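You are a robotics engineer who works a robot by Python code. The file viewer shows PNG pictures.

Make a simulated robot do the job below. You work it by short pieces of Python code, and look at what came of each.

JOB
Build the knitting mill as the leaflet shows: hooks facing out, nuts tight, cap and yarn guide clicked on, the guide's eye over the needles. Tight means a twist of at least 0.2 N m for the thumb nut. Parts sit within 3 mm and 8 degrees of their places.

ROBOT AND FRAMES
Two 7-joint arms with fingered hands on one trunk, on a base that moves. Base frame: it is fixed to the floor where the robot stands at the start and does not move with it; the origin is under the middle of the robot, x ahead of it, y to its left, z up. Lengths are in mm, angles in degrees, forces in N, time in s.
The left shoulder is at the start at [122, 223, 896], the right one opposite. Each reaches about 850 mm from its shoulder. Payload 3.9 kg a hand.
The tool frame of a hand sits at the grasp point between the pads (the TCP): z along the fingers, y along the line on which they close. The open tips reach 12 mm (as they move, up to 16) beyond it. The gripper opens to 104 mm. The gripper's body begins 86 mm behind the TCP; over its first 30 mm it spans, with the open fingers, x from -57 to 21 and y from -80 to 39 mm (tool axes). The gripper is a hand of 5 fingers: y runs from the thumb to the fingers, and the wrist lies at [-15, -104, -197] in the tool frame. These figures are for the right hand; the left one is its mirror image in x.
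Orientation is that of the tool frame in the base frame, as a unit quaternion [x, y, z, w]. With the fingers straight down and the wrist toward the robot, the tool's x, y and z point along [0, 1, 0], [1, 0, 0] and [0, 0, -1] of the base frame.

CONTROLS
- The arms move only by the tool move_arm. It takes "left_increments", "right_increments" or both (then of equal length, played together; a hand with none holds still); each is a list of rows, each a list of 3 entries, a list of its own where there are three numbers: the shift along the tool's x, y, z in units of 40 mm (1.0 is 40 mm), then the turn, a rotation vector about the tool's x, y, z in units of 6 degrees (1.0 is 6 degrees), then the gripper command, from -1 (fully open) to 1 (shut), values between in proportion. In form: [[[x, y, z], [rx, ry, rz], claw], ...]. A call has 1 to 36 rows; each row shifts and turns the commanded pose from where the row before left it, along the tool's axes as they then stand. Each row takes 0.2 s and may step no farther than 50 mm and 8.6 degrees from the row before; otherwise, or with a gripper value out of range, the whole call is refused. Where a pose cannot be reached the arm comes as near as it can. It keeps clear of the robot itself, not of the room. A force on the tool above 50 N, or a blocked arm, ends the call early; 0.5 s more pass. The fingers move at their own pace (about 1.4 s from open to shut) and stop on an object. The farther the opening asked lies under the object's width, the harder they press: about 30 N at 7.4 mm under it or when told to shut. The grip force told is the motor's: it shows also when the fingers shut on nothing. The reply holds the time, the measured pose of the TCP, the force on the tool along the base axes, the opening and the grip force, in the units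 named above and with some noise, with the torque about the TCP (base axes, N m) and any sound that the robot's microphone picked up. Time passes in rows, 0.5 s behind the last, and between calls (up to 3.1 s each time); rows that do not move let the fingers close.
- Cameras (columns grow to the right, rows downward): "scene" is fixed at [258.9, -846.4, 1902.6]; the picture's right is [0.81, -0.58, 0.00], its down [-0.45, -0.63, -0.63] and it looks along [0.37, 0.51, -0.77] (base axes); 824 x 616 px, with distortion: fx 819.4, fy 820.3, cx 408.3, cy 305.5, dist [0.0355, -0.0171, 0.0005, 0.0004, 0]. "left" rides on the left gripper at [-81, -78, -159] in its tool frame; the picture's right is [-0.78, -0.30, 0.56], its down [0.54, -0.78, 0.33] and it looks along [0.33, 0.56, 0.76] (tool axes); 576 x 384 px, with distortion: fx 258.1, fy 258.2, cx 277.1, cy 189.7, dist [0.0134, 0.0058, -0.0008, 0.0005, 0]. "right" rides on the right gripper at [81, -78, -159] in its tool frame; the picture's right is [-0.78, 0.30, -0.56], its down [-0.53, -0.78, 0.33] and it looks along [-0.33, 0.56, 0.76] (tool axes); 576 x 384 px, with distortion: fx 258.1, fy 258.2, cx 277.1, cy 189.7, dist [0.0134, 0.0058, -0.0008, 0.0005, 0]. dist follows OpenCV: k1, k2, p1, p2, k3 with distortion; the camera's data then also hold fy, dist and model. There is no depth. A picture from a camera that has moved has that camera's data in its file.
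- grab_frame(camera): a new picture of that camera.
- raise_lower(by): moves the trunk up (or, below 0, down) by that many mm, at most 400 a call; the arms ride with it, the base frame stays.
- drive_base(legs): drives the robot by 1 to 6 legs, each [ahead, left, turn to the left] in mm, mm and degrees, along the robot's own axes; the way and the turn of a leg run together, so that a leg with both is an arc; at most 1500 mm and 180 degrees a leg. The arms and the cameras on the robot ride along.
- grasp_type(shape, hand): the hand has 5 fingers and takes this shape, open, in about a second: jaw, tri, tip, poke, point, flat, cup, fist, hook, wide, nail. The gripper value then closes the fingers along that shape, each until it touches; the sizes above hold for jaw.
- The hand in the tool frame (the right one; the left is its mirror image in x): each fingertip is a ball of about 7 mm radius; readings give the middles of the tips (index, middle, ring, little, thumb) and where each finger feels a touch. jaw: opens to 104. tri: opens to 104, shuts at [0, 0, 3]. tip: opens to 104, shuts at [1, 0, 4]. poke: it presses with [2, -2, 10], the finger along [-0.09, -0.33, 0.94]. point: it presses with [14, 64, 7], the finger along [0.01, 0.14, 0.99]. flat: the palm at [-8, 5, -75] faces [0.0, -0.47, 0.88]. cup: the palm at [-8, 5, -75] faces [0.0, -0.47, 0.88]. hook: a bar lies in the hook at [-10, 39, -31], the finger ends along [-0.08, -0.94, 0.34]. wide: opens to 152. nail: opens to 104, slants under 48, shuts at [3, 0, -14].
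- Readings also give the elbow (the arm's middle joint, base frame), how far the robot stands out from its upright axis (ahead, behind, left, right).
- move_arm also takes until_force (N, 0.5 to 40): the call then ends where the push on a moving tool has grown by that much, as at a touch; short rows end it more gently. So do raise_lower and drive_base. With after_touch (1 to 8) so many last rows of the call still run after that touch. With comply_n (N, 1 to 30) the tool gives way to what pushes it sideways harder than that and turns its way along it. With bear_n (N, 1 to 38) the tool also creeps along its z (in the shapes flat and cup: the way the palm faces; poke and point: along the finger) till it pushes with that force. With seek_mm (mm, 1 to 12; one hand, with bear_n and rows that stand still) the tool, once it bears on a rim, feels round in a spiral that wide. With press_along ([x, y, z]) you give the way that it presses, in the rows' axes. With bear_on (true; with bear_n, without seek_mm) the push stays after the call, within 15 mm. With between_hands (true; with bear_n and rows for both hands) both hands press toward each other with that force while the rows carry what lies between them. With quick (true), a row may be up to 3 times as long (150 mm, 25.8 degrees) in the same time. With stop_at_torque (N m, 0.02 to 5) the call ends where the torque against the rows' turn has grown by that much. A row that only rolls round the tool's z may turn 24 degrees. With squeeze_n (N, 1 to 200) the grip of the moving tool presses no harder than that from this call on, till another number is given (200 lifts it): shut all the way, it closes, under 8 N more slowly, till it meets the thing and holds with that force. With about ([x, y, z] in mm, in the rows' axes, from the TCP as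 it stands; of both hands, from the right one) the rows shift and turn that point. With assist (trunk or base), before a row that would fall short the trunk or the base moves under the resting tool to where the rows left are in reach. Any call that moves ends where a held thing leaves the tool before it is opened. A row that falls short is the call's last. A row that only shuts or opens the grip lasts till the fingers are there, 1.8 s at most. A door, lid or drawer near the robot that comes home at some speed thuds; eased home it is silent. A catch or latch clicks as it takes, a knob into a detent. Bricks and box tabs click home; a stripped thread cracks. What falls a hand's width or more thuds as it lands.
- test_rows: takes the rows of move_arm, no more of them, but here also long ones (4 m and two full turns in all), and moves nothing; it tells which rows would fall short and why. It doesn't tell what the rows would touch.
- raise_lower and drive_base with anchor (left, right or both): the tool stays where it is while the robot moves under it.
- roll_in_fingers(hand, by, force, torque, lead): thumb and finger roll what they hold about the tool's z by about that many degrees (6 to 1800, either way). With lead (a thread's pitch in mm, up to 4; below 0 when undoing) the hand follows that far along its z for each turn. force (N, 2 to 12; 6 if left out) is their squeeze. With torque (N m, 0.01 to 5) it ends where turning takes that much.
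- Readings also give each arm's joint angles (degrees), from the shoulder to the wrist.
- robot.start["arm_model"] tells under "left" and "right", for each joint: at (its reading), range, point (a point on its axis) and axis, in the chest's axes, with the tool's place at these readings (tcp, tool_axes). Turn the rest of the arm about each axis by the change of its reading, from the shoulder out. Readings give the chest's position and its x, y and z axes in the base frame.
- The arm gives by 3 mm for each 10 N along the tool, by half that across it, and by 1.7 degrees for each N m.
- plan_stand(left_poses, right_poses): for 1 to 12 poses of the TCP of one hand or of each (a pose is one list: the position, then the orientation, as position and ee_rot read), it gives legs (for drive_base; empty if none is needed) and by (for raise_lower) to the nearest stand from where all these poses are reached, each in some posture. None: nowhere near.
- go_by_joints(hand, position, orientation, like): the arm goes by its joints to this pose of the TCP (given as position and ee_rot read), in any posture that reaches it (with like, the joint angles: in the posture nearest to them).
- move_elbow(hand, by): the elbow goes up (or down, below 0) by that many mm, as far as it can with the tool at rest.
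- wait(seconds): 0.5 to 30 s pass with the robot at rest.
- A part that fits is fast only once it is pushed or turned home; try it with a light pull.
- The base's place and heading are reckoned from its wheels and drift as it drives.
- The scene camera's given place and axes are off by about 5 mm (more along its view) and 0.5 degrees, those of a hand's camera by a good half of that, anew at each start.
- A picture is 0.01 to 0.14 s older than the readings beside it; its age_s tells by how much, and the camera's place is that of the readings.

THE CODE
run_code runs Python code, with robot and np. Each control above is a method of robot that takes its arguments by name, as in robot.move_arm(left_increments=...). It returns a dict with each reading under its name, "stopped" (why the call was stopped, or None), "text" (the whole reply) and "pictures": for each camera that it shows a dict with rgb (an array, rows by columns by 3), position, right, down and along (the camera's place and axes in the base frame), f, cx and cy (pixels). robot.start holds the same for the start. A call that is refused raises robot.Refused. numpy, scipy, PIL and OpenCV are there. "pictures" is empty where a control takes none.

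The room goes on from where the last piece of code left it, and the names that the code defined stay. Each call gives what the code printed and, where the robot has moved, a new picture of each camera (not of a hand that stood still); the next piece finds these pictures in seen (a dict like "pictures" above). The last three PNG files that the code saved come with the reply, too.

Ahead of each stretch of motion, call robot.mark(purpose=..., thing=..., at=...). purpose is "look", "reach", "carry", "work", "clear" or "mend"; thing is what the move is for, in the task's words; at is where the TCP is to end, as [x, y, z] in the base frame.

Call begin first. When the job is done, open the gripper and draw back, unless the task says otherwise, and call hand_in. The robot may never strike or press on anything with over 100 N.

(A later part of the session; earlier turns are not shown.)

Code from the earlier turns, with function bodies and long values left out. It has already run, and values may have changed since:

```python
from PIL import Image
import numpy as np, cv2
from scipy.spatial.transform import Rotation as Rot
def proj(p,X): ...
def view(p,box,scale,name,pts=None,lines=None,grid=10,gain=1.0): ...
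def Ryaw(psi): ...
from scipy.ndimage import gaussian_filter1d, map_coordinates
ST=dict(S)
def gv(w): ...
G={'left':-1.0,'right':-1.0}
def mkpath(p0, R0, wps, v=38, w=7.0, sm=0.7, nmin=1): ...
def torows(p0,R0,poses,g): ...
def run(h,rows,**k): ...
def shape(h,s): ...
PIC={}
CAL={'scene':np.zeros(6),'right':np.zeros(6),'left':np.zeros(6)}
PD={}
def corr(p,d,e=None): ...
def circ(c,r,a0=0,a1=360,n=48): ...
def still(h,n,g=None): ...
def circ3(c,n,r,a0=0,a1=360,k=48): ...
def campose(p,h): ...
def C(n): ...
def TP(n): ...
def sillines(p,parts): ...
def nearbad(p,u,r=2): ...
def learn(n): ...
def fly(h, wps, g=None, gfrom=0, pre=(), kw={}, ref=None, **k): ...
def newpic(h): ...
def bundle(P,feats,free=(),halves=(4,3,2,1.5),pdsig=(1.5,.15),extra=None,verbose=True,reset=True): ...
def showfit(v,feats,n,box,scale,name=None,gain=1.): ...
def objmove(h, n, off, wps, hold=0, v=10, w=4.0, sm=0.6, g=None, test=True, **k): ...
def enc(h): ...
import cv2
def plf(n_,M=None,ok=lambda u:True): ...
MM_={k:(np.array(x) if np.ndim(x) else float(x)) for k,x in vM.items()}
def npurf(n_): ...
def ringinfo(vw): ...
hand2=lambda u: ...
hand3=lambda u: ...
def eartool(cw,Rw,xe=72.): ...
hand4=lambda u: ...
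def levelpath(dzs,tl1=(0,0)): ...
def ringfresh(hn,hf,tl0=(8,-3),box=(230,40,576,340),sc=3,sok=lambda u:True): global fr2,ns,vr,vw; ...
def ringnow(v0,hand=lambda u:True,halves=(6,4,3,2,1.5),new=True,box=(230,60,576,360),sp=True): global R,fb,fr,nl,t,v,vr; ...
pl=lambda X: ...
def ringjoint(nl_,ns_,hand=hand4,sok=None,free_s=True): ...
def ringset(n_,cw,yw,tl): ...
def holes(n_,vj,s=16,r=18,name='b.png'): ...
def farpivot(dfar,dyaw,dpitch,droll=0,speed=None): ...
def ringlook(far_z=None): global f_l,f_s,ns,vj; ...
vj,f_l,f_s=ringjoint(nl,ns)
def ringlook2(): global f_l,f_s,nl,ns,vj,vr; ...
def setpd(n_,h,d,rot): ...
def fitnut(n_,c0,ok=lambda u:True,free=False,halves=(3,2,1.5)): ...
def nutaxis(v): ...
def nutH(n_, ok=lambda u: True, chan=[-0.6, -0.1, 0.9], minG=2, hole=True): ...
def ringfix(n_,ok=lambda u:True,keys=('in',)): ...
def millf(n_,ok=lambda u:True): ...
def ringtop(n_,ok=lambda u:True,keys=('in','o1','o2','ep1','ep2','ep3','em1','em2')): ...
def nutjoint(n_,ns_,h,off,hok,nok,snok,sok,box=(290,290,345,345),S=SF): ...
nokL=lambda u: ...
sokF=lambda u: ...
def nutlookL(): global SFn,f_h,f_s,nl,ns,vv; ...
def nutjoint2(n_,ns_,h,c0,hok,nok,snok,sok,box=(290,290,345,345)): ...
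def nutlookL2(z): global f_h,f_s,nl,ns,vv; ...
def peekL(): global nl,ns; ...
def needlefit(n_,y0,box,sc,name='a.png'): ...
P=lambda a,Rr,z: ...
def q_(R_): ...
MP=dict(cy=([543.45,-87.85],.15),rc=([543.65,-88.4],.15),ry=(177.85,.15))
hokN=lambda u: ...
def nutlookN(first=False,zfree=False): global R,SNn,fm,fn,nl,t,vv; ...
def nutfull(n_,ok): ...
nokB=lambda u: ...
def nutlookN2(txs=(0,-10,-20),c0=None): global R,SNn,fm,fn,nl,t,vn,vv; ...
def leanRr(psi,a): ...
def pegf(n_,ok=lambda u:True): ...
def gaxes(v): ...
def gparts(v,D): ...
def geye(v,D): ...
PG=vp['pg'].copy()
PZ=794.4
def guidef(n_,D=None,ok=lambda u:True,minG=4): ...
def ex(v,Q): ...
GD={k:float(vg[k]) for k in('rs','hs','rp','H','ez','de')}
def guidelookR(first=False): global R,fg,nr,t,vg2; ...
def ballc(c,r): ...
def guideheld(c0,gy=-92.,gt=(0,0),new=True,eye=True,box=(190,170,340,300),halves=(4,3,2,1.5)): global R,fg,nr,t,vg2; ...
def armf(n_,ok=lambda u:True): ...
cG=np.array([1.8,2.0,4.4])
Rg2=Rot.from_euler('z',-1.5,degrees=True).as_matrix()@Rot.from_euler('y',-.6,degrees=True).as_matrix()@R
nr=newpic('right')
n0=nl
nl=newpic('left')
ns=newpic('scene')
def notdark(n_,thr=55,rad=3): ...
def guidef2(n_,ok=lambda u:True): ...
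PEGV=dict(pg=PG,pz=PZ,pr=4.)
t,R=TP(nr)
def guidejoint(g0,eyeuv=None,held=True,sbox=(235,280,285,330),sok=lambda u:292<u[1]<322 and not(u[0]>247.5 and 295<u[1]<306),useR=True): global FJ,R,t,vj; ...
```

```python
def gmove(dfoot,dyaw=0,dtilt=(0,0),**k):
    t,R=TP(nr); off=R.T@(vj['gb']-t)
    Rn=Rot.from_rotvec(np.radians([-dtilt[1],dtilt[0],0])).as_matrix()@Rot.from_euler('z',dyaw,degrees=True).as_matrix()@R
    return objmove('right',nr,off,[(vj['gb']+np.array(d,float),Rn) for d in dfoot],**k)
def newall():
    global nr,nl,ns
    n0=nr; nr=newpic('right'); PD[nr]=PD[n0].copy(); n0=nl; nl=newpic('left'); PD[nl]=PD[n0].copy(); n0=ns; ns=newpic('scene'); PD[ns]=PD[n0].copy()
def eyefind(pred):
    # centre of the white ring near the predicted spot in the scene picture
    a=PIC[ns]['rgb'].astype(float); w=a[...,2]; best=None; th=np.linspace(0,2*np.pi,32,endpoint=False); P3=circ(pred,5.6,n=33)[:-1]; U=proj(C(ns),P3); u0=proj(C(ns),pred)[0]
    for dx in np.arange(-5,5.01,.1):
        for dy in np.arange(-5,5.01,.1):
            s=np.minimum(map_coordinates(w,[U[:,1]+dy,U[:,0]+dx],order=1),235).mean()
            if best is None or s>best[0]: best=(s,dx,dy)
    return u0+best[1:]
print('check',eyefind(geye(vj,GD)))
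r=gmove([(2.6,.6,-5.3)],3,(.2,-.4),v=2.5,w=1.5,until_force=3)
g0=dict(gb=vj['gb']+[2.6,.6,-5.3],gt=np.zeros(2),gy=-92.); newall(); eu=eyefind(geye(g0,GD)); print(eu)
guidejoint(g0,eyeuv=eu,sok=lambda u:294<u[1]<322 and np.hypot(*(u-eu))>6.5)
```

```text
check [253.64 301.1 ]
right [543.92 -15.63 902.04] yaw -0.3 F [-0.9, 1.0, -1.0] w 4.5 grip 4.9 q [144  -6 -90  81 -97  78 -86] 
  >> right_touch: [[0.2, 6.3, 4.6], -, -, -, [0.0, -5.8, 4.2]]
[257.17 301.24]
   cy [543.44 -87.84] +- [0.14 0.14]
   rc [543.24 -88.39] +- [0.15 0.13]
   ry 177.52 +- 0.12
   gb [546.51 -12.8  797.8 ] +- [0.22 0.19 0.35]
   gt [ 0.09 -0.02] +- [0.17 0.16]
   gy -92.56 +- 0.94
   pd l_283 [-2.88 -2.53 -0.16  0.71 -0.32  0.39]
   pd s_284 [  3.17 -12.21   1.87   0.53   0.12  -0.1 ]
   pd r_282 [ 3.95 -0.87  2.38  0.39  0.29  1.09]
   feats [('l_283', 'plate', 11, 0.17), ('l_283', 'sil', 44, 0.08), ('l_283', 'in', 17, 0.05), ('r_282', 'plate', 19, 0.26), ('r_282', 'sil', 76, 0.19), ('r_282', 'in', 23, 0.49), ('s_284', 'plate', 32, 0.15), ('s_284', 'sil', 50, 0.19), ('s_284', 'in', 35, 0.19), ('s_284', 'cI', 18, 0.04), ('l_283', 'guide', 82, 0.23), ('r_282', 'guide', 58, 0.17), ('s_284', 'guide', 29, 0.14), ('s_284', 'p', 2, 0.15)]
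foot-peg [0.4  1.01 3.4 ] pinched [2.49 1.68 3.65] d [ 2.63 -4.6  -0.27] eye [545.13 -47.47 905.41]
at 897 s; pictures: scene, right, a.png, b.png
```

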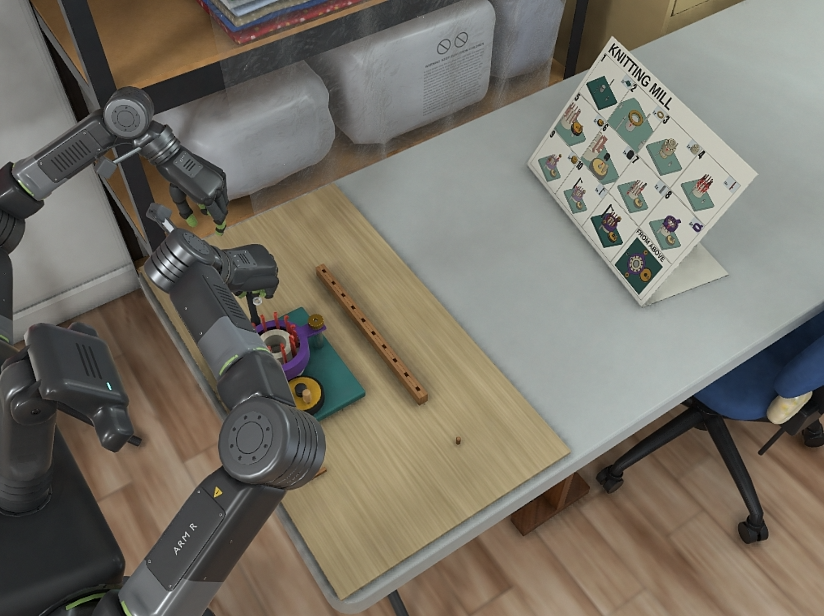

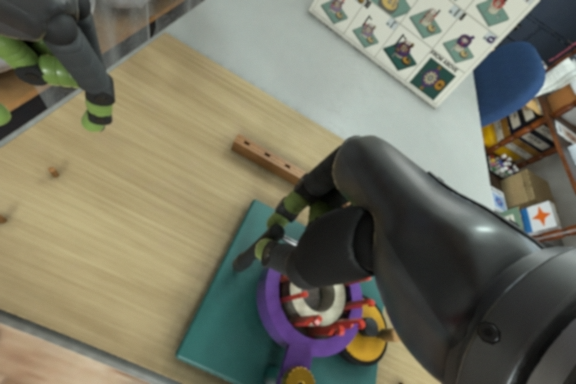

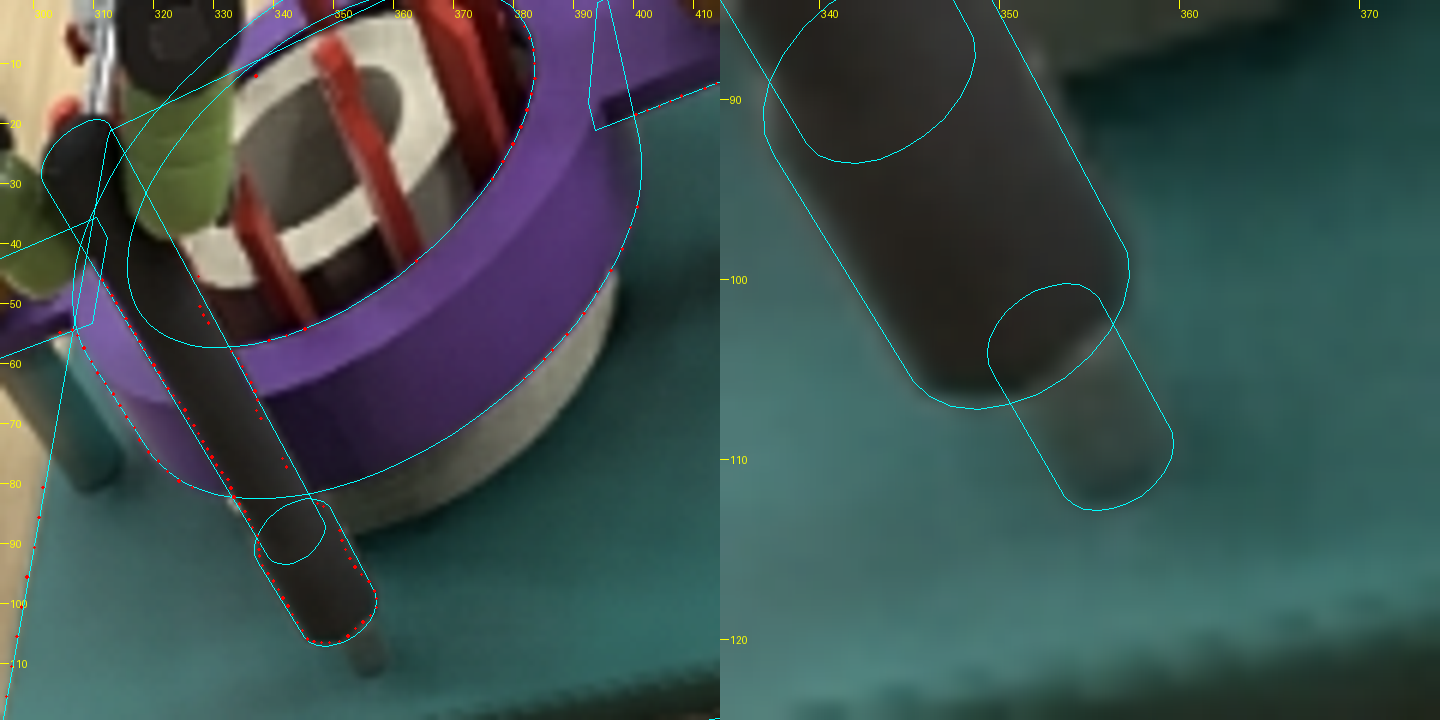

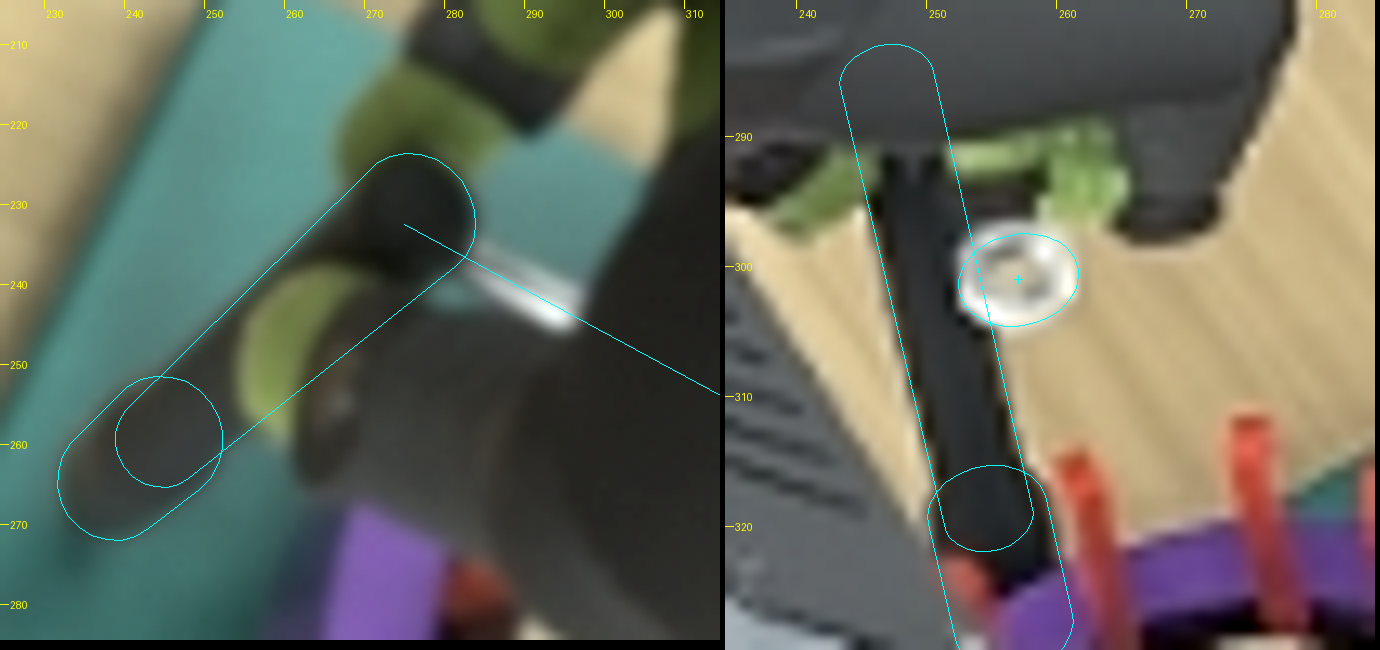

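```python
robot.mark(purpose='carry',thing='yarn guide',at=[543,-17,884])
r=gmove([(-.6,-1.2,-2.2),(-.6,-1.2,-19.5)],0.3,v=1.3,w=1.,until_force=2.6)
dz=TP(nr)[0][2]; newall(); dz=TP(nr)[0][2]-dz; print(dz)
g0=dict(gb=np.r_[PG,vj['gb'][2]+dz],gt=np.zeros(2),gy=-92.); eu=eyefind(geye(g0,GD)); print(eu)
guidejoint(g0,eyeuv=eu,sok=lambda u:302<u[1]<321 and np.hypot(*(u-eu))>6.5)
```

```text
right [543.22 -17.05 884.09] yaw 0.2 F [0.5, -0.2, -0.3] w 5.1 grip 5.1 q [142  -6 -91  83 -98  77 -84] 
  >> right_touch: [[-0.7, 5.5, 4.4], -, -, -, [0.3, -5.8, 2.7]]
-17.962201865724865
[259.88 308.6 ]
   cy [543.43 -87.85] +- [0.14 0.14]
   rc [543.18 -88.43] +- [0.16 0.13]
   ry 177.53 +- 0.13
   gb [545.65 -14.27 779.09] +- [0.24 0.22 0.4 ]
   gt [ 0.33 -0.34] +- [0.18 0.16]
   gy -90.44 +- 0.98
   pd l_286 [-2.96 -3.31 -0.58  0.81 -0.3   0.32]
   pd s_287 [  1.42 -10.12   1.37   0.44   0.05  -0.06]
   pd r_285 [ 3.56 -0.55  3.29  0.37  0.16  1.15]
   feats [('l_286', 'plate', 11, 0.14), ('l_286', 'sil', 39, 0.12), ('l_286', 'in', 16, 0.08), ('r_285', 'plate', 16, 0.28), ('r_285', 'sil', 77, 0.21), ('r_285', 'in', 18, 0.67), ('s_287', 'plate', 32, 0.16), ('s_287', 'sil', 50, 0.13), ('s_287', 'in', 37, 0.19), ('s_287', 'cI', 18, 0.06), ('l_286', 'guide', 93, 0.18), ('r_285', 'guide', 62, 0.14), ('s_287', 'guide', 15, 0.11), ('s_287', 'p', 2, 0.28)]
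foot-peg [ -0.46  -0.46 -15.31] pinched [2.22 1.54 3.5 ] d [ 3.2  -4.87 -0.74] eye [546.01 -49.57 886.5 ]
at 901 s; pictures: scene, right, a.png, b.png
```

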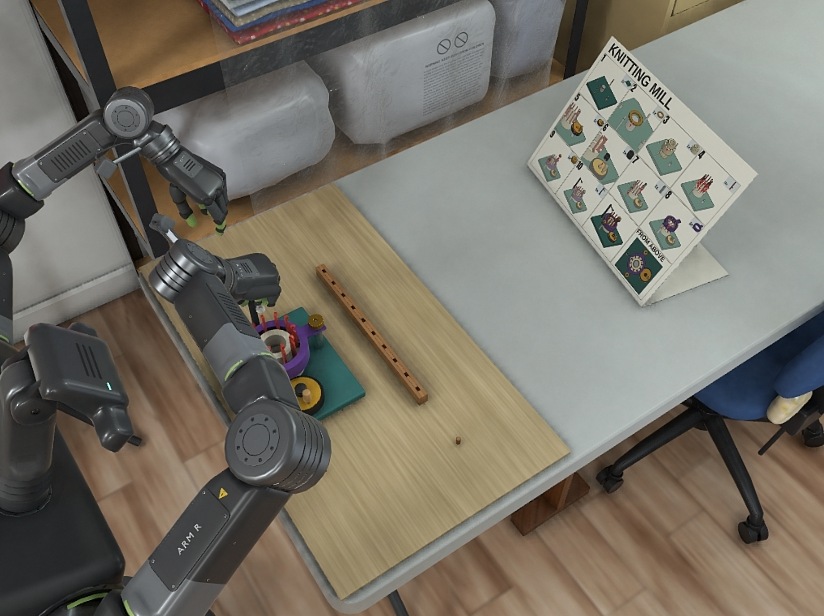

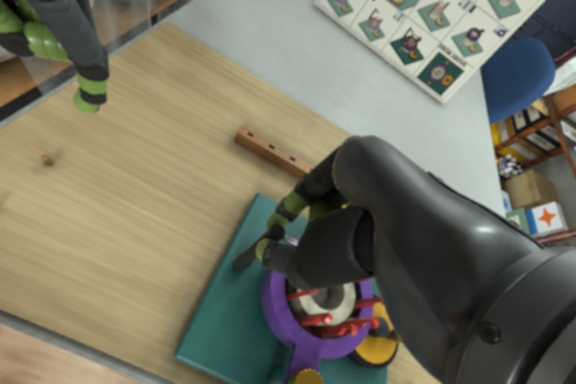

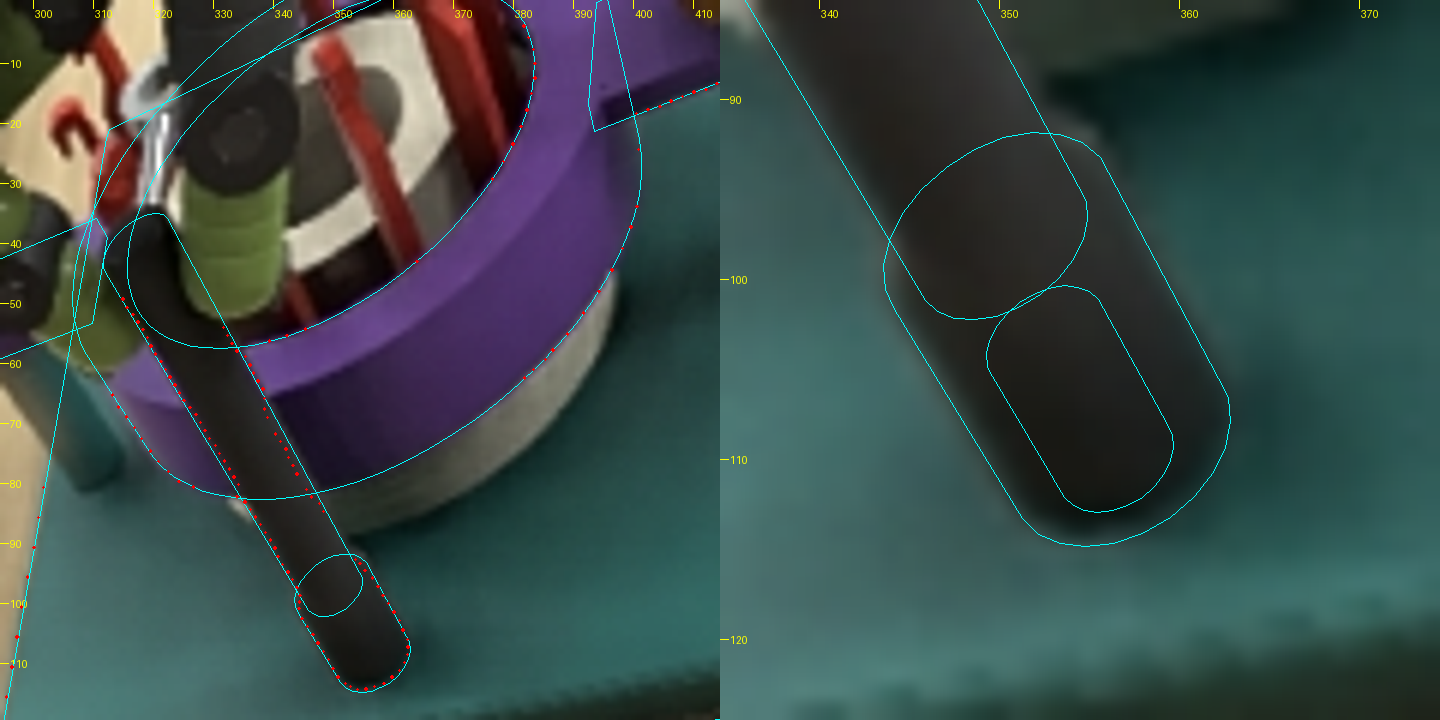

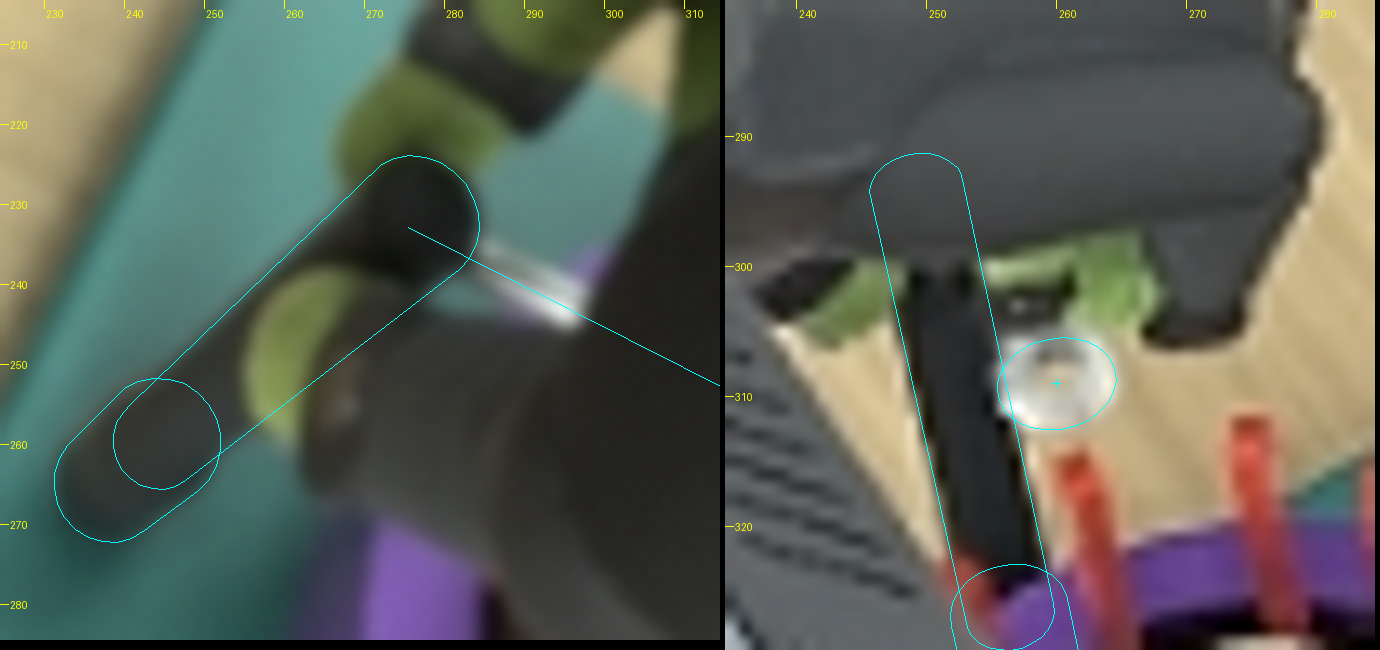

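```python
robot.mark(purpose='clear',thing='yarn guide',at=[560,-60,935])
t,R=TP(nr); ps=mkpath(t,R,[(t+[0,0,-.8],R)],v=1)
r=run('right',torows(t,R,ps,1.0)+still('right',2,gv(26)))
newall(); g0=dict(gb=np.r_[PG,778.7],gt=np.zeros(2),gy=-92.); eu=eyefind(geye(g0,GD)); print(eu)
guidejoint(g0,eyeuv=eu,held=False,sok=lambda u:302<u[1]<321 and np.hypot(*(u-eu))>6.5)
```

```text
right [543.83 -17.25 881.66] yaw 0.3 F [0.7, 0.3, 0.0] w 24.0 grip 0.0 q [142  -5 -91  83 -98  77 -84] 
  >> left_mean force: [-0.01, 0.05, -0.11] | right_mean force: [0.33, 0.08, -0.15]
[260.38 310.65]
   cy [543.43 -87.84] +- [0.14 0.14]
   rc [543.18 -88.36] +- [0.16 0.13]
   ry 177.6 +- 0.12
   gb [546.13 -14.58 777.98] +- [0.22 0.22 0.43]
   gt [-0.09  0.07] +- [0.17 0.17]
   gy -89.39 +- 1.04
   pd l_289 [-2.07 -4.37 -1.09  1.01 -0.16  0.33]
   pd s_290 [  0.51 -14.41   0.26   0.62   0.    -0.09]
   pd r_288 [4.57 0.7  2.65 0.18 0.29 0.92]
   feats [('l_289', 'plate', 11, 0.17), ('l_289', 'sil', 41, 0.09), ('l_289', 'in', 21, 0.09), ('r_288', 'plate', 17, 0.17), ('r_288', 'sil', 77, 0.14), ('r_288', 'in', 18, 0.65), ('s_290', 'plate', 31, 0.17), ('s_290', 'sil', 51, 0.2), ('s_290', 'in', 36, 0.23), ('s_290', 'cI', 18, 0.07), ('l_289', 'guide', 99, 0.19), ('r_288', 'guide', 71, 0.13), ('s_290', 'guide', 17, 0.14), ('s_290', 'p', 2, 0.82)]
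foot-peg [  0.01  -0.77 -16.42] pinched [3.6  1.33 2.79] d [ 2.4  -5.14 -0.8 ] eye [546.32 -49.11 885.65]
at 903 s; pictures: scene, right, a.png, b.png
```

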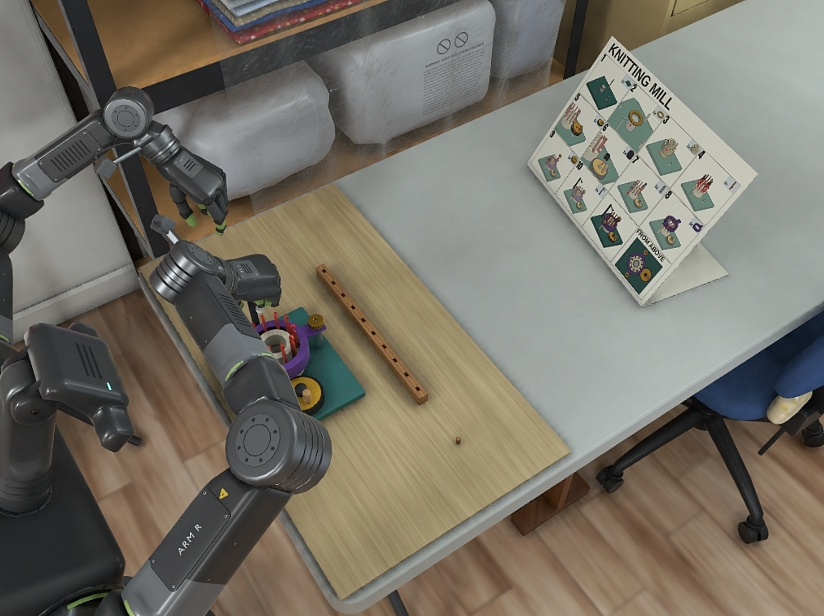

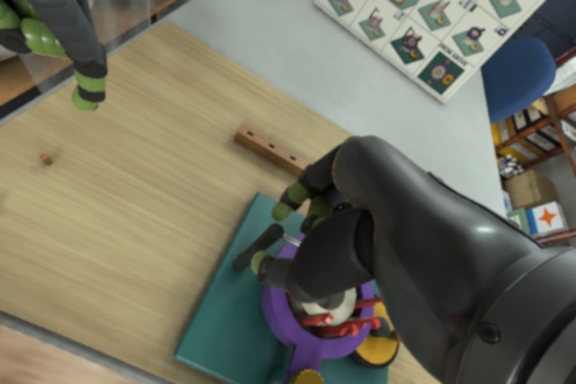

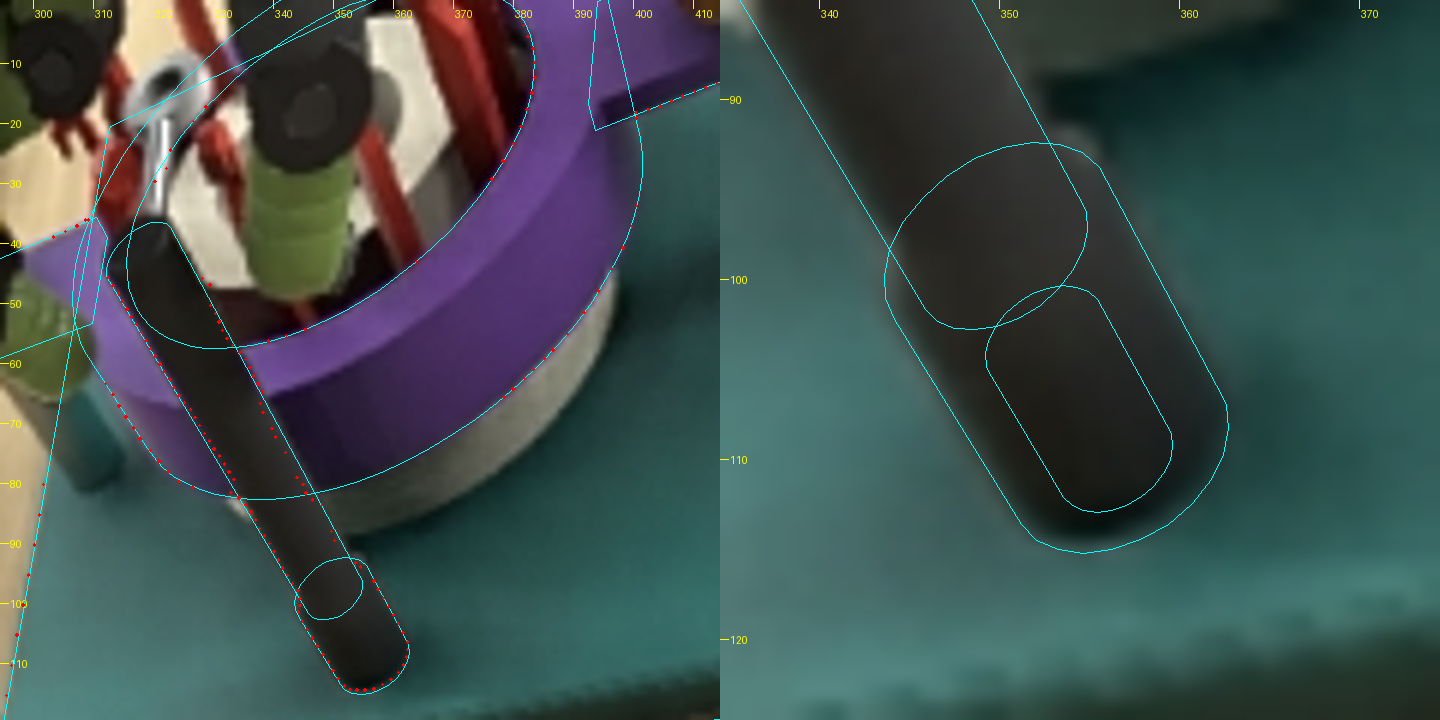

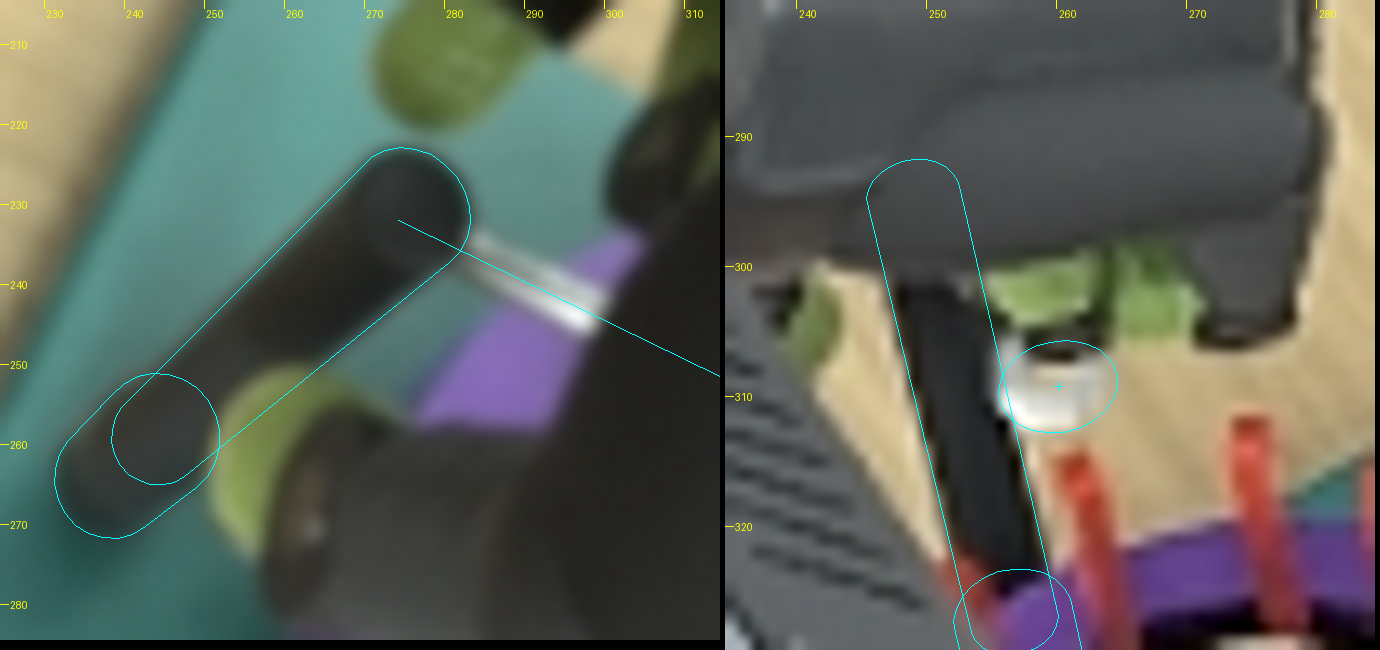

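```python
learn(nr); t,R=TP(nr)
robot.mark(purpose='clear',thing='yarn guide',at=[655,-395,945])
r=fly('right',[(t+[0,0,22],R,10),(t+[8,-20,62],R),([600,-200,955],leanRr(3,8)),([660,-400,945],Ryaw(5))],ref=nr,v=38,w=5)
robot.mark(purpose='reach',thing='yarn guide',at=[543,-14,920])
shape('left','poke')
ballL=np.array(ST['left_fingertips'][0],float)+[-.3,1.3,.4]; print(ballL)
RP=Ryaw(-60); GT=np.r_[546.1,-14.1,889.2]
tg=GT+[0,0,6.5+14]-RP@ballL
r=fly('left',[(tg+[5,90,22],RP),(tg+[0,8,14],RP,20),(tg,RP,7)],v=32)
newall()
```

```text
right [ 654.94 -402.15  940.3 ] yaw 4.2 F [0.3, 0.3, 0.0] w 24.3 grip 0.1 q [ 143   40  -92   86  -92   81 -138] 
[[-0.4, 5.9, 5.5], [8.6, -3.6, -41.7], [24.5, -6.3, -50.5], [39.2, -9.0, -57.2], [-11.7, 0.4, -38.0]]
[-0.7  7.2  5.9]
left [540.07  -9.67 912.47] yaw -60.8 F [0.0, 0.7, -1.4] w 0.0 grip 0.0 q [140  58 -86 101 118 -77 -12]
at 911 s; pictures: scene, right, left
```

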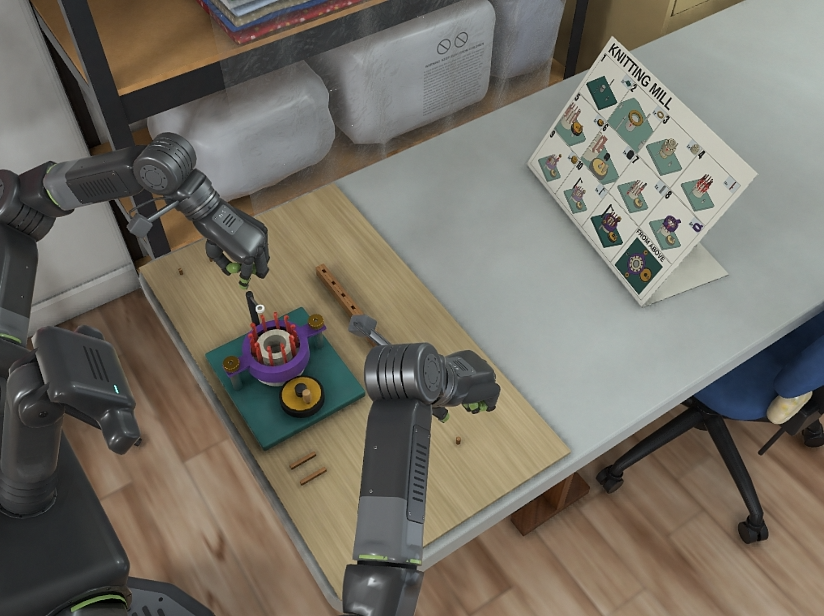

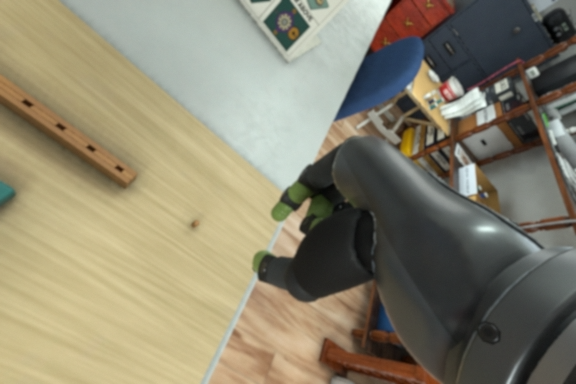

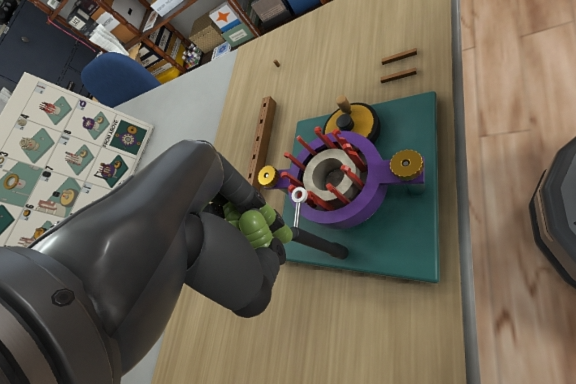

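```python
print(ST['left_fingertips'])
setpd(nl,'left',np.array([3.5,-.3,2.]),[.55,-.45,.1]); PD[ns]=PD['s_290'].copy()
def guidefinal(eyeL=None,eyeS=None,first=False,gy0=-91.):
    global vj,FJ,t,R
    okl=notdark(nl); oks=notdark(ns,rad=2)
    Fl=plf(nl,MM_,npurf(nl))+ringfix(nl,lambda u:okl(u) and u[0]>305)+[dict(n=nl,kind='c',t='cI',f=lambda v:circ(np.r_[v['cy'],838.66],18.2,n=50),ok=lambda u:not nearbad(PIC[nl],u),sig=.6)]
    if first: bundle(MP,Fl,free=[nl],halves=(8,6,4,3,2),pdsig=(6,.6),reset=False,verbose=False)
    Fs=plf(ns,MM_,npurf(ns))+ringfix(ns,lambda u:True)+[dict(n=ns,kind='c',t='cI',f=lambda v:circ(np.r_[v['cy'],838.66],18.2,n=50),ok=lambda u:u[1]<343,sig=.6)]
    Gl=guidef2(nl,lambda u:u[0]>296); Gs=guidef2(ns,lambda u:u[1]<321 and not(u[0]>253.5 and 298<u[1]<314))
    E=[dict(n=nl,kind='c',t='eye',f=lambda v:circ(geye(v,GD)+[0,0,1.5],v['re'],n=24),minG=6,half=2.5,sig=.5),dict(n=ns,kind='c',t='eye',f=lambda v:circ(geye(v,GD),7.3,n=24),minG=6,half=2,sig=.6)]
    if eyeL is not None: E[0]=dict(n=nl,kind='p',f=lambda v:geye(v,GD),uv=np.array(eyeL),sig=.3)
    FJ=Fl+Fs+Gl+Gs+E
    vj=bundle(dict(**MP,gb=(np.r_[PG,778.5],[1,1,1.5]),gt=([0,0],1.),gy=(gy0,5),re=(7.3,.01)),FJ,free=[nl,ns],halves=(3,2,1.5),pdsig=(8,.6),reset=False)
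    t,R=TP(nl); a,e=gaxes(vj); top=vj['gb']+a*GD['H']; b=t+R@ballL
    print('top',top,'eye',geye(vj,GD),'ball-top',b-top,'d',t-enc('left')[0])
    p=C(nl); q=C(ns); bc=lambda p_,r_:circ3(b,b-p_['position'],r_)
    a_=view(p,(255,175,365,275),7,None,gain=1.4,lines=sillines(p,gparts(vj,GD))+[bc(p,6.5),circ(geye(vj,GD),7.3)])
    b_=view(q,(228,270,278,328),12,None,gain=1.4,lines=sillines(q,gparts(vj,GD))+[bc(q,6.5),circ(geye(vj,GD),7.3)])
    im=Image.new('RGB',(1380,700)); im.paste(a_,(0,0)); im.paste(b_,(775,0)); im.save('a.png')
guidefinal(first=True)
```

```text
[[-2.4, 0.4, 3.3], [9.3, -4.2, -46.9], [25.3, -7.1, -55.5], [36.5, -9.2, -61.9], [-5.2, -3.3, -40.7]]
   cy [543.54 -87.87] +- [0.13 0.11]
   rc [543.37 -88.47] +- [0.13 0.11]
   ry 177.57 +- 0.11
   gb [545.88 -14.34 779.41] +- [0.25 0.19 0.31]
   gt [0.1  0.12] +- [0.16 0.12]
   gy -89.58 +- 0.43
   re 7.3 +- 0.01
   pd l_292 [-7.27 -3.17  2.47  0.79 -0.67  0.16]
   pd s_293 [ 12.17 -15.42   6.68   0.65   0.53   0.08]
   feats [('l_292', 'plate', 33, 0.1), ('l_292', 'sil', 61, 0.15), ('l_292', 'in', 37, 0.19), ('l_292', 'cI', 35, 0.12), ('s_293', 'plate', 41, 0.15), ('s_293', 'sil', 93, 0.15), ('s_293', 'in', 66, 0.13), ('s_293', 'cI', 25, 0.04), ('l_292', 'guide', 76, 0.11), ('s_293', 'guide', 39, 0.11), ('l_292', 'eye', 21, 0.19), ('s_293', 'eye', 24, 0.33)]
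top [546.08 -14.11 890.03] eye [546.33 -48.78 887.1 ] ball-top [ 1.15  0.65 17.86] d [ 5.19 -2.07  1.63]
at 911 s; pictures: a.png
```

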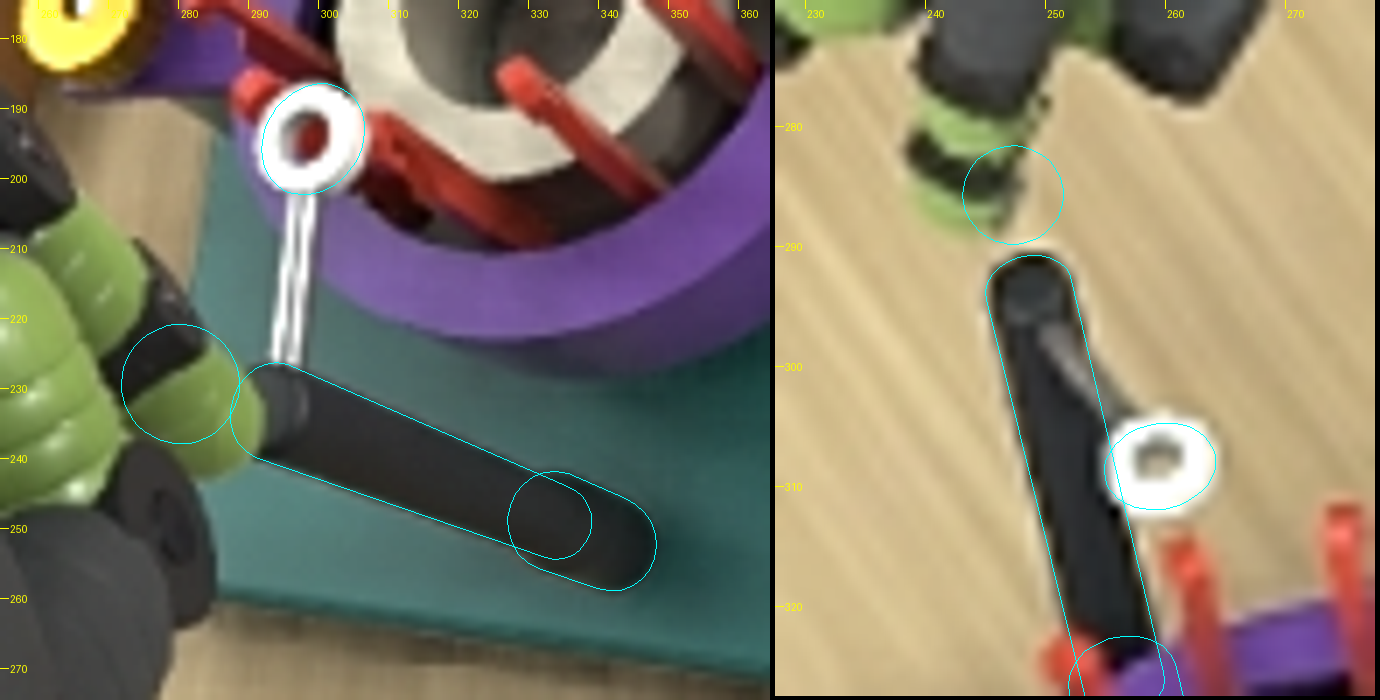

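```python
fe=[dict(n=nl,kind='p',f=lambda v:v['b'],uv=np.array([283.8,234.6]),sig=.5),dict(n=ns,kind='p',f=lambda v:v['b'],uv=np.array([242.5,285.2]),sig=.5)]
vb=bundle(dict(b=(t+R@np.array([-2.7,1.7,3.7]),1.5)),fe,halves=(2,)); ballL=R.T@(vb['b']-t); print(ballL)
guidefinal(gy0=vj['gy'])
```

```text
b [541.88  -9.18 910.  ] +- [0.56 0.35 0.8 ]
   feats [('l_292', 'p', 2, 0.12), ('s_293', 'p', 2, 0.42)]
[-3.2   0.77  3.93]
   cy [543.51 -87.88] +- [0.13 0.13]
   rc [543.31 -88.49] +- [0.14 0.12]
   ry 177.56 +- 0.12
   gb [545.9  -14.36 779.39] +- [0.25 0.19 0.32]
   gt [0.06 0.11] +- [0.17 0.14]
   gy -89.63 +- 0.43
   re 7.3 +- 0.01
   pd l_292 [-7.01 -3.24  2.39  0.79 -0.63  0.14]
   pd s_293 [  8.46 -13.55   6.03   0.58   0.37   0.07]
   feats [('l_292', 'plate', 33, 0.12), ('l_292', 'sil', 61, 0.15), ('l_292', 'in', 37, 0.18), ('l_292', 'cI', 35, 0.12), ('s_293', 'plate', 41, 0.15), ('s_293', 'sil', 93, 0.16), ('s_293', 'in', 66, 0.13), ('s_293', 'cI', 25, 0.05), ('l_292', 'guide', 76, 0.11), ('s_293', 'guide', 39, 0.11), ('l_292', 'eye', 21, 0.18), ('s_293', 'eye', 24, 0.37)]
top [546.01 -14.15 890.01] eye [546.23 -48.82 887.07] ball-top [-4.26  4.94 20.01] d [ 5.06 -2.11  1.64]
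at 911 s; pictures: a.png
```

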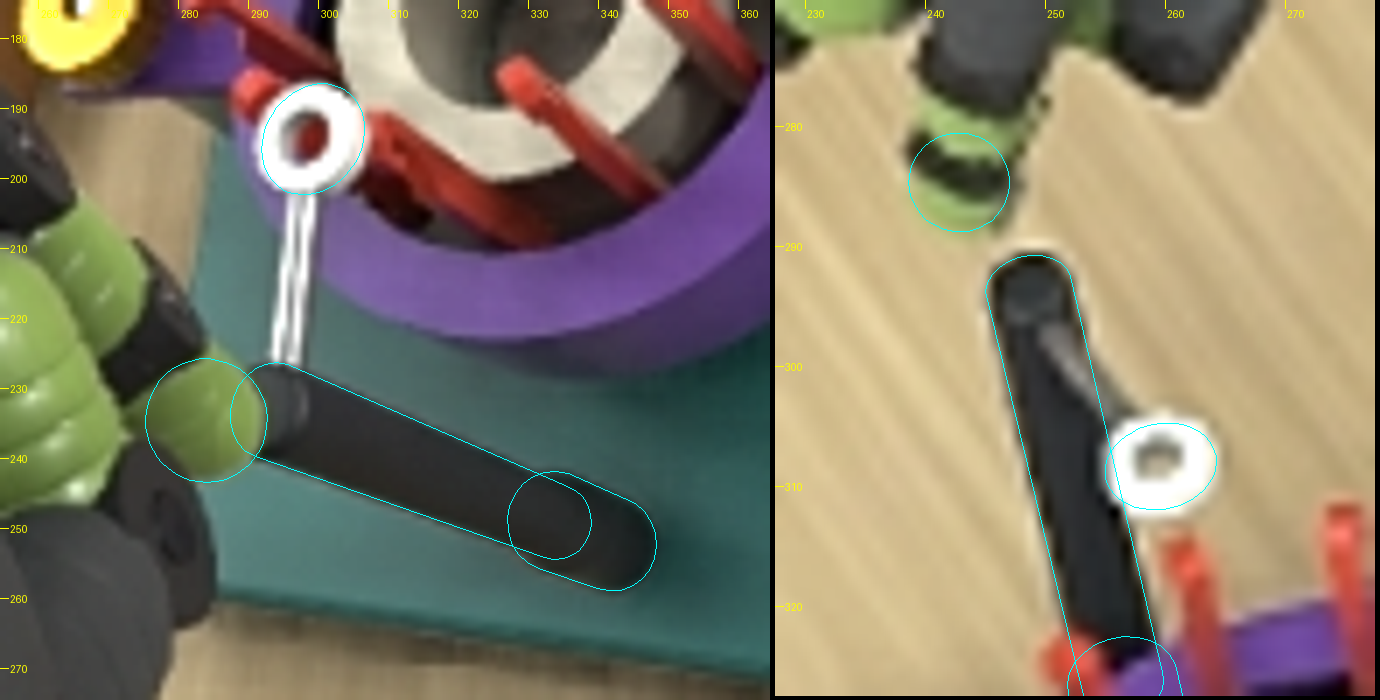

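```python
a,e=gaxes(vj); top=vj['gb']+a*GD['H']
robot.mark(purpose='reach',thing='yarn guide',at=[543,-15,899])
r=objmove('left',nl,ballL,[(top+[0,0,12.5],R,3.5),(top+[0,0,4.5],R,1.5)],until_force=3)
newall(); guidefinal(gy0=vj['gy']); print(ST['left_fingertips'][0])
```

```text
left [544.69 -18.92 899.62] yaw -60.8 F [0.3, -0.8, 3.8] w 0.0 grip 0.0 q [139  58 -86 102 117 -75 -11] 
  >> left_touch: [[-1.9, 0.2, 8.9], -, -, -, -]
   cy [543.53 -87.88] +- [0.13 0.12]
   rc [543.33 -88.48] +- [0.13 0.11]
   ry 177.59 +- 0.11
   gb [546.02 -14.4  778.66] +- [0.26 0.19 0.36]
   gt [-0.53  0.59] +- [0.2  0.12]
   gy -88.81 +- 0.51
   re 7.3 +- 0.01
   pd l_295 [-7.13 -0.63  1.52  0.7  -0.65  0.18]
   pd s_296 [ 10.38 -13.96   5.8    0.59   0.45   0.06]
   feats [('l_295', 'plate', 32, 0.09), ('l_295', 'sil', 74, 0.12), ('l_295', 'in', 31, 0.18), ('l_295', 'cI', 35, 0.1), ('s_296', 'plate', 41, 0.12), ('s_296', 'sil', 93, 0.16), ('s_296', 'in', 65, 0.13), ('s_296', 'cI', 25, 0.04), ('l_295', 'guide', 74, 0.11), ('s_296', 'guide', 23, 0.12), ('l_295', 'eye', 21, 0.23), ('s_296', 'eye', 24, 0.31)]
top [544.99 -13.25 889.27] eye [545.74 -47.94 886.64] ball-top [ 1.22 -2.75  7.78] d [ 5.27 -1.15  1.8 ]
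[-1.6, 0.3, 3.2]
at 913 s; pictures: scene, left, a.png
```

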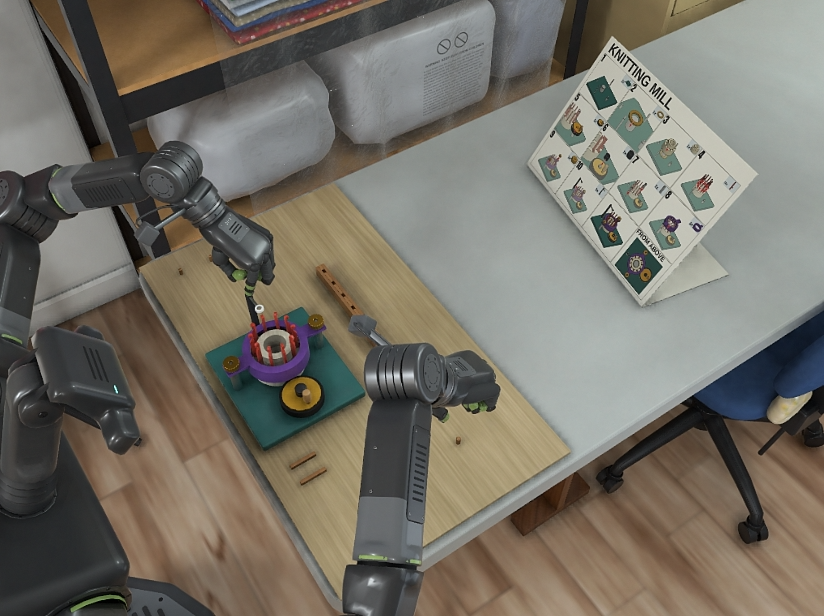

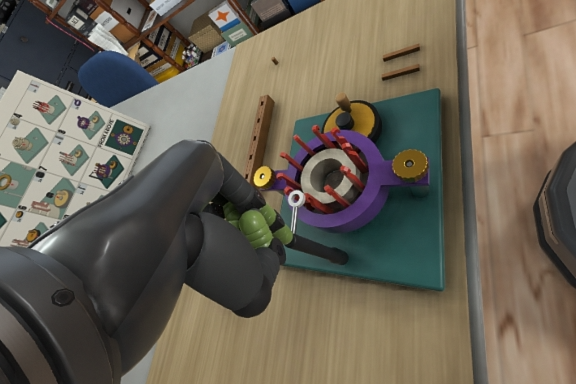

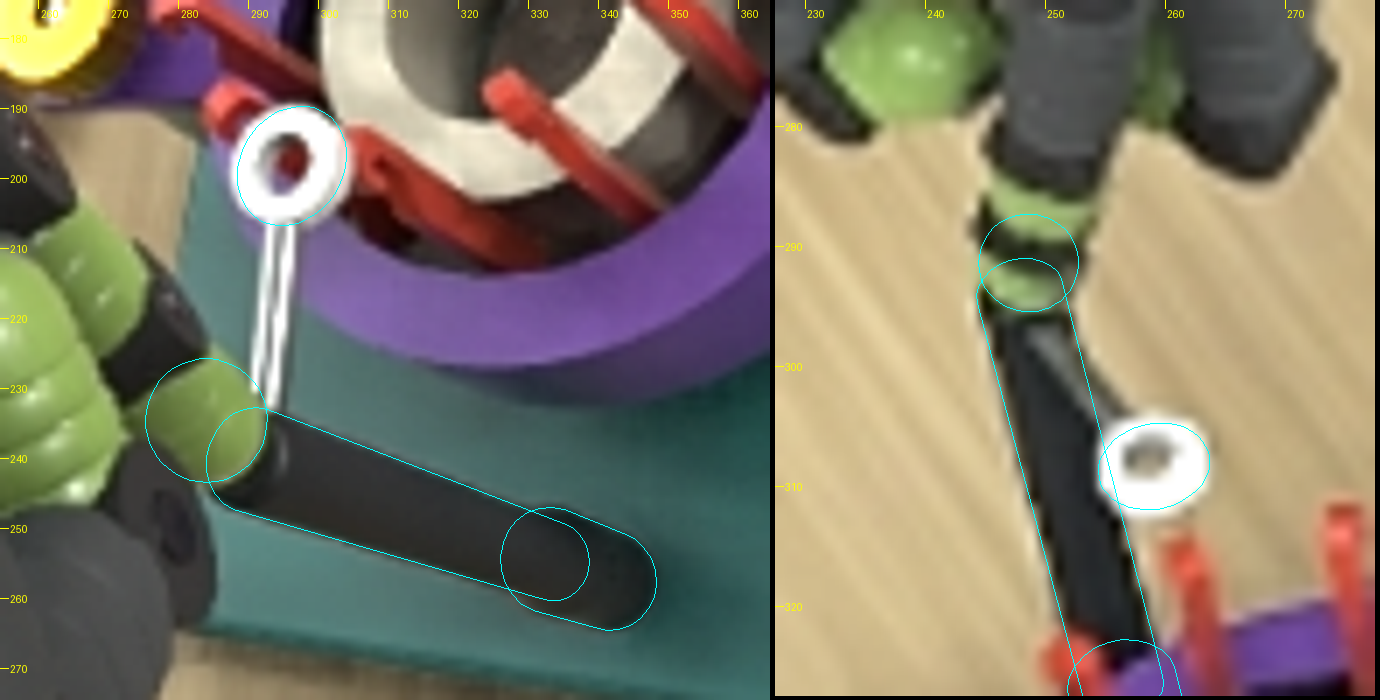

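```python
robot.mark(purpose='work',thing='yarn guide',at=[545,-19,896])
t,R=TP(nl); d=R.T@np.array([.6,-.4,0])/40/2
r=run('left',[[d.tolist(),[0,0,0],G['left']]]*2+still('left',6),bear_n=26,press_along=(R.T@[0,0,-1.]).tolist()); print(r['text'].split('\n')[-3:])
newall(); guidefinal(gy0=vj['gy']); print(ST['left_fingertips'][0])
```

```text
left [547.22 -20.44 897.32] yaw -60.8 F [4.2, -2.8, 24.5] w 0.0 grip 0.1 q [138  58 -86 102 116 -74 -11] 
  >> left_mean force: [4.29, -3.08, 24.8] | left_touch: [[-1.5, -0.8, 8.1], -, -, -, -] | right_mean force: [0.26, 0.05, -0.11] | heard: snap
['chest position: [90.6, -207.5, 913.5]', 'chest axes: [[0.9181, -0.0187, -0.3958], [0.0208, 0.9998, 0.0009], [0.3957, -0.0091, 0.9183]]', 'heard: snap']
   cy [543.55 -87.88] +- [0.13 0.12]
   rc [543.33 -88.47] +- [0.14 0.11]
   ry 177.53 +- 0.11
   gb [546.06 -14.15 778.52] +- [0.26 0.18 0.37]
   gt [-0.3   0.23] +- [0.21 0.13]
   gy -88.86 +- 0.53
   re 7.3 +- 0.01
   pd l_298 [-6.28 -2.43  1.49  0.78 -0.59  0.15]
   pd s_299 [ 11.16 -13.6    6.67   0.58   0.49   0.07]
   feats [('l_298', 'plate', 31, 0.09), ('l_298', 'sil', 81, 0.13), ('l_298', 'in', 30, 0.23), ('l_298', 'cI', 35, 0.09), ('s_299', 'plate', 40, 0.12), ('s_299', 'sil', 93, 0.15), ('s_299', 'in', 65, 0.13), ('s_299', 'cI', 25, 0.04), ('l_298', 'guide', 76, 0.12), ('s_299', 'guide', 21, 0.09), ('l_298', 'eye', 21, 0.24), ('s_299', 'eye', 24, 0.34)]
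top [545.47 -13.71 889.13] eye [546.18 -48.38 886.28] ball-top [ 2.63 -5.31  5.86] d [ 4.73 -1.59  2.26]
[-3.5, -1.4, 1.7]
at 915 s; pictures: scene, a.png
```

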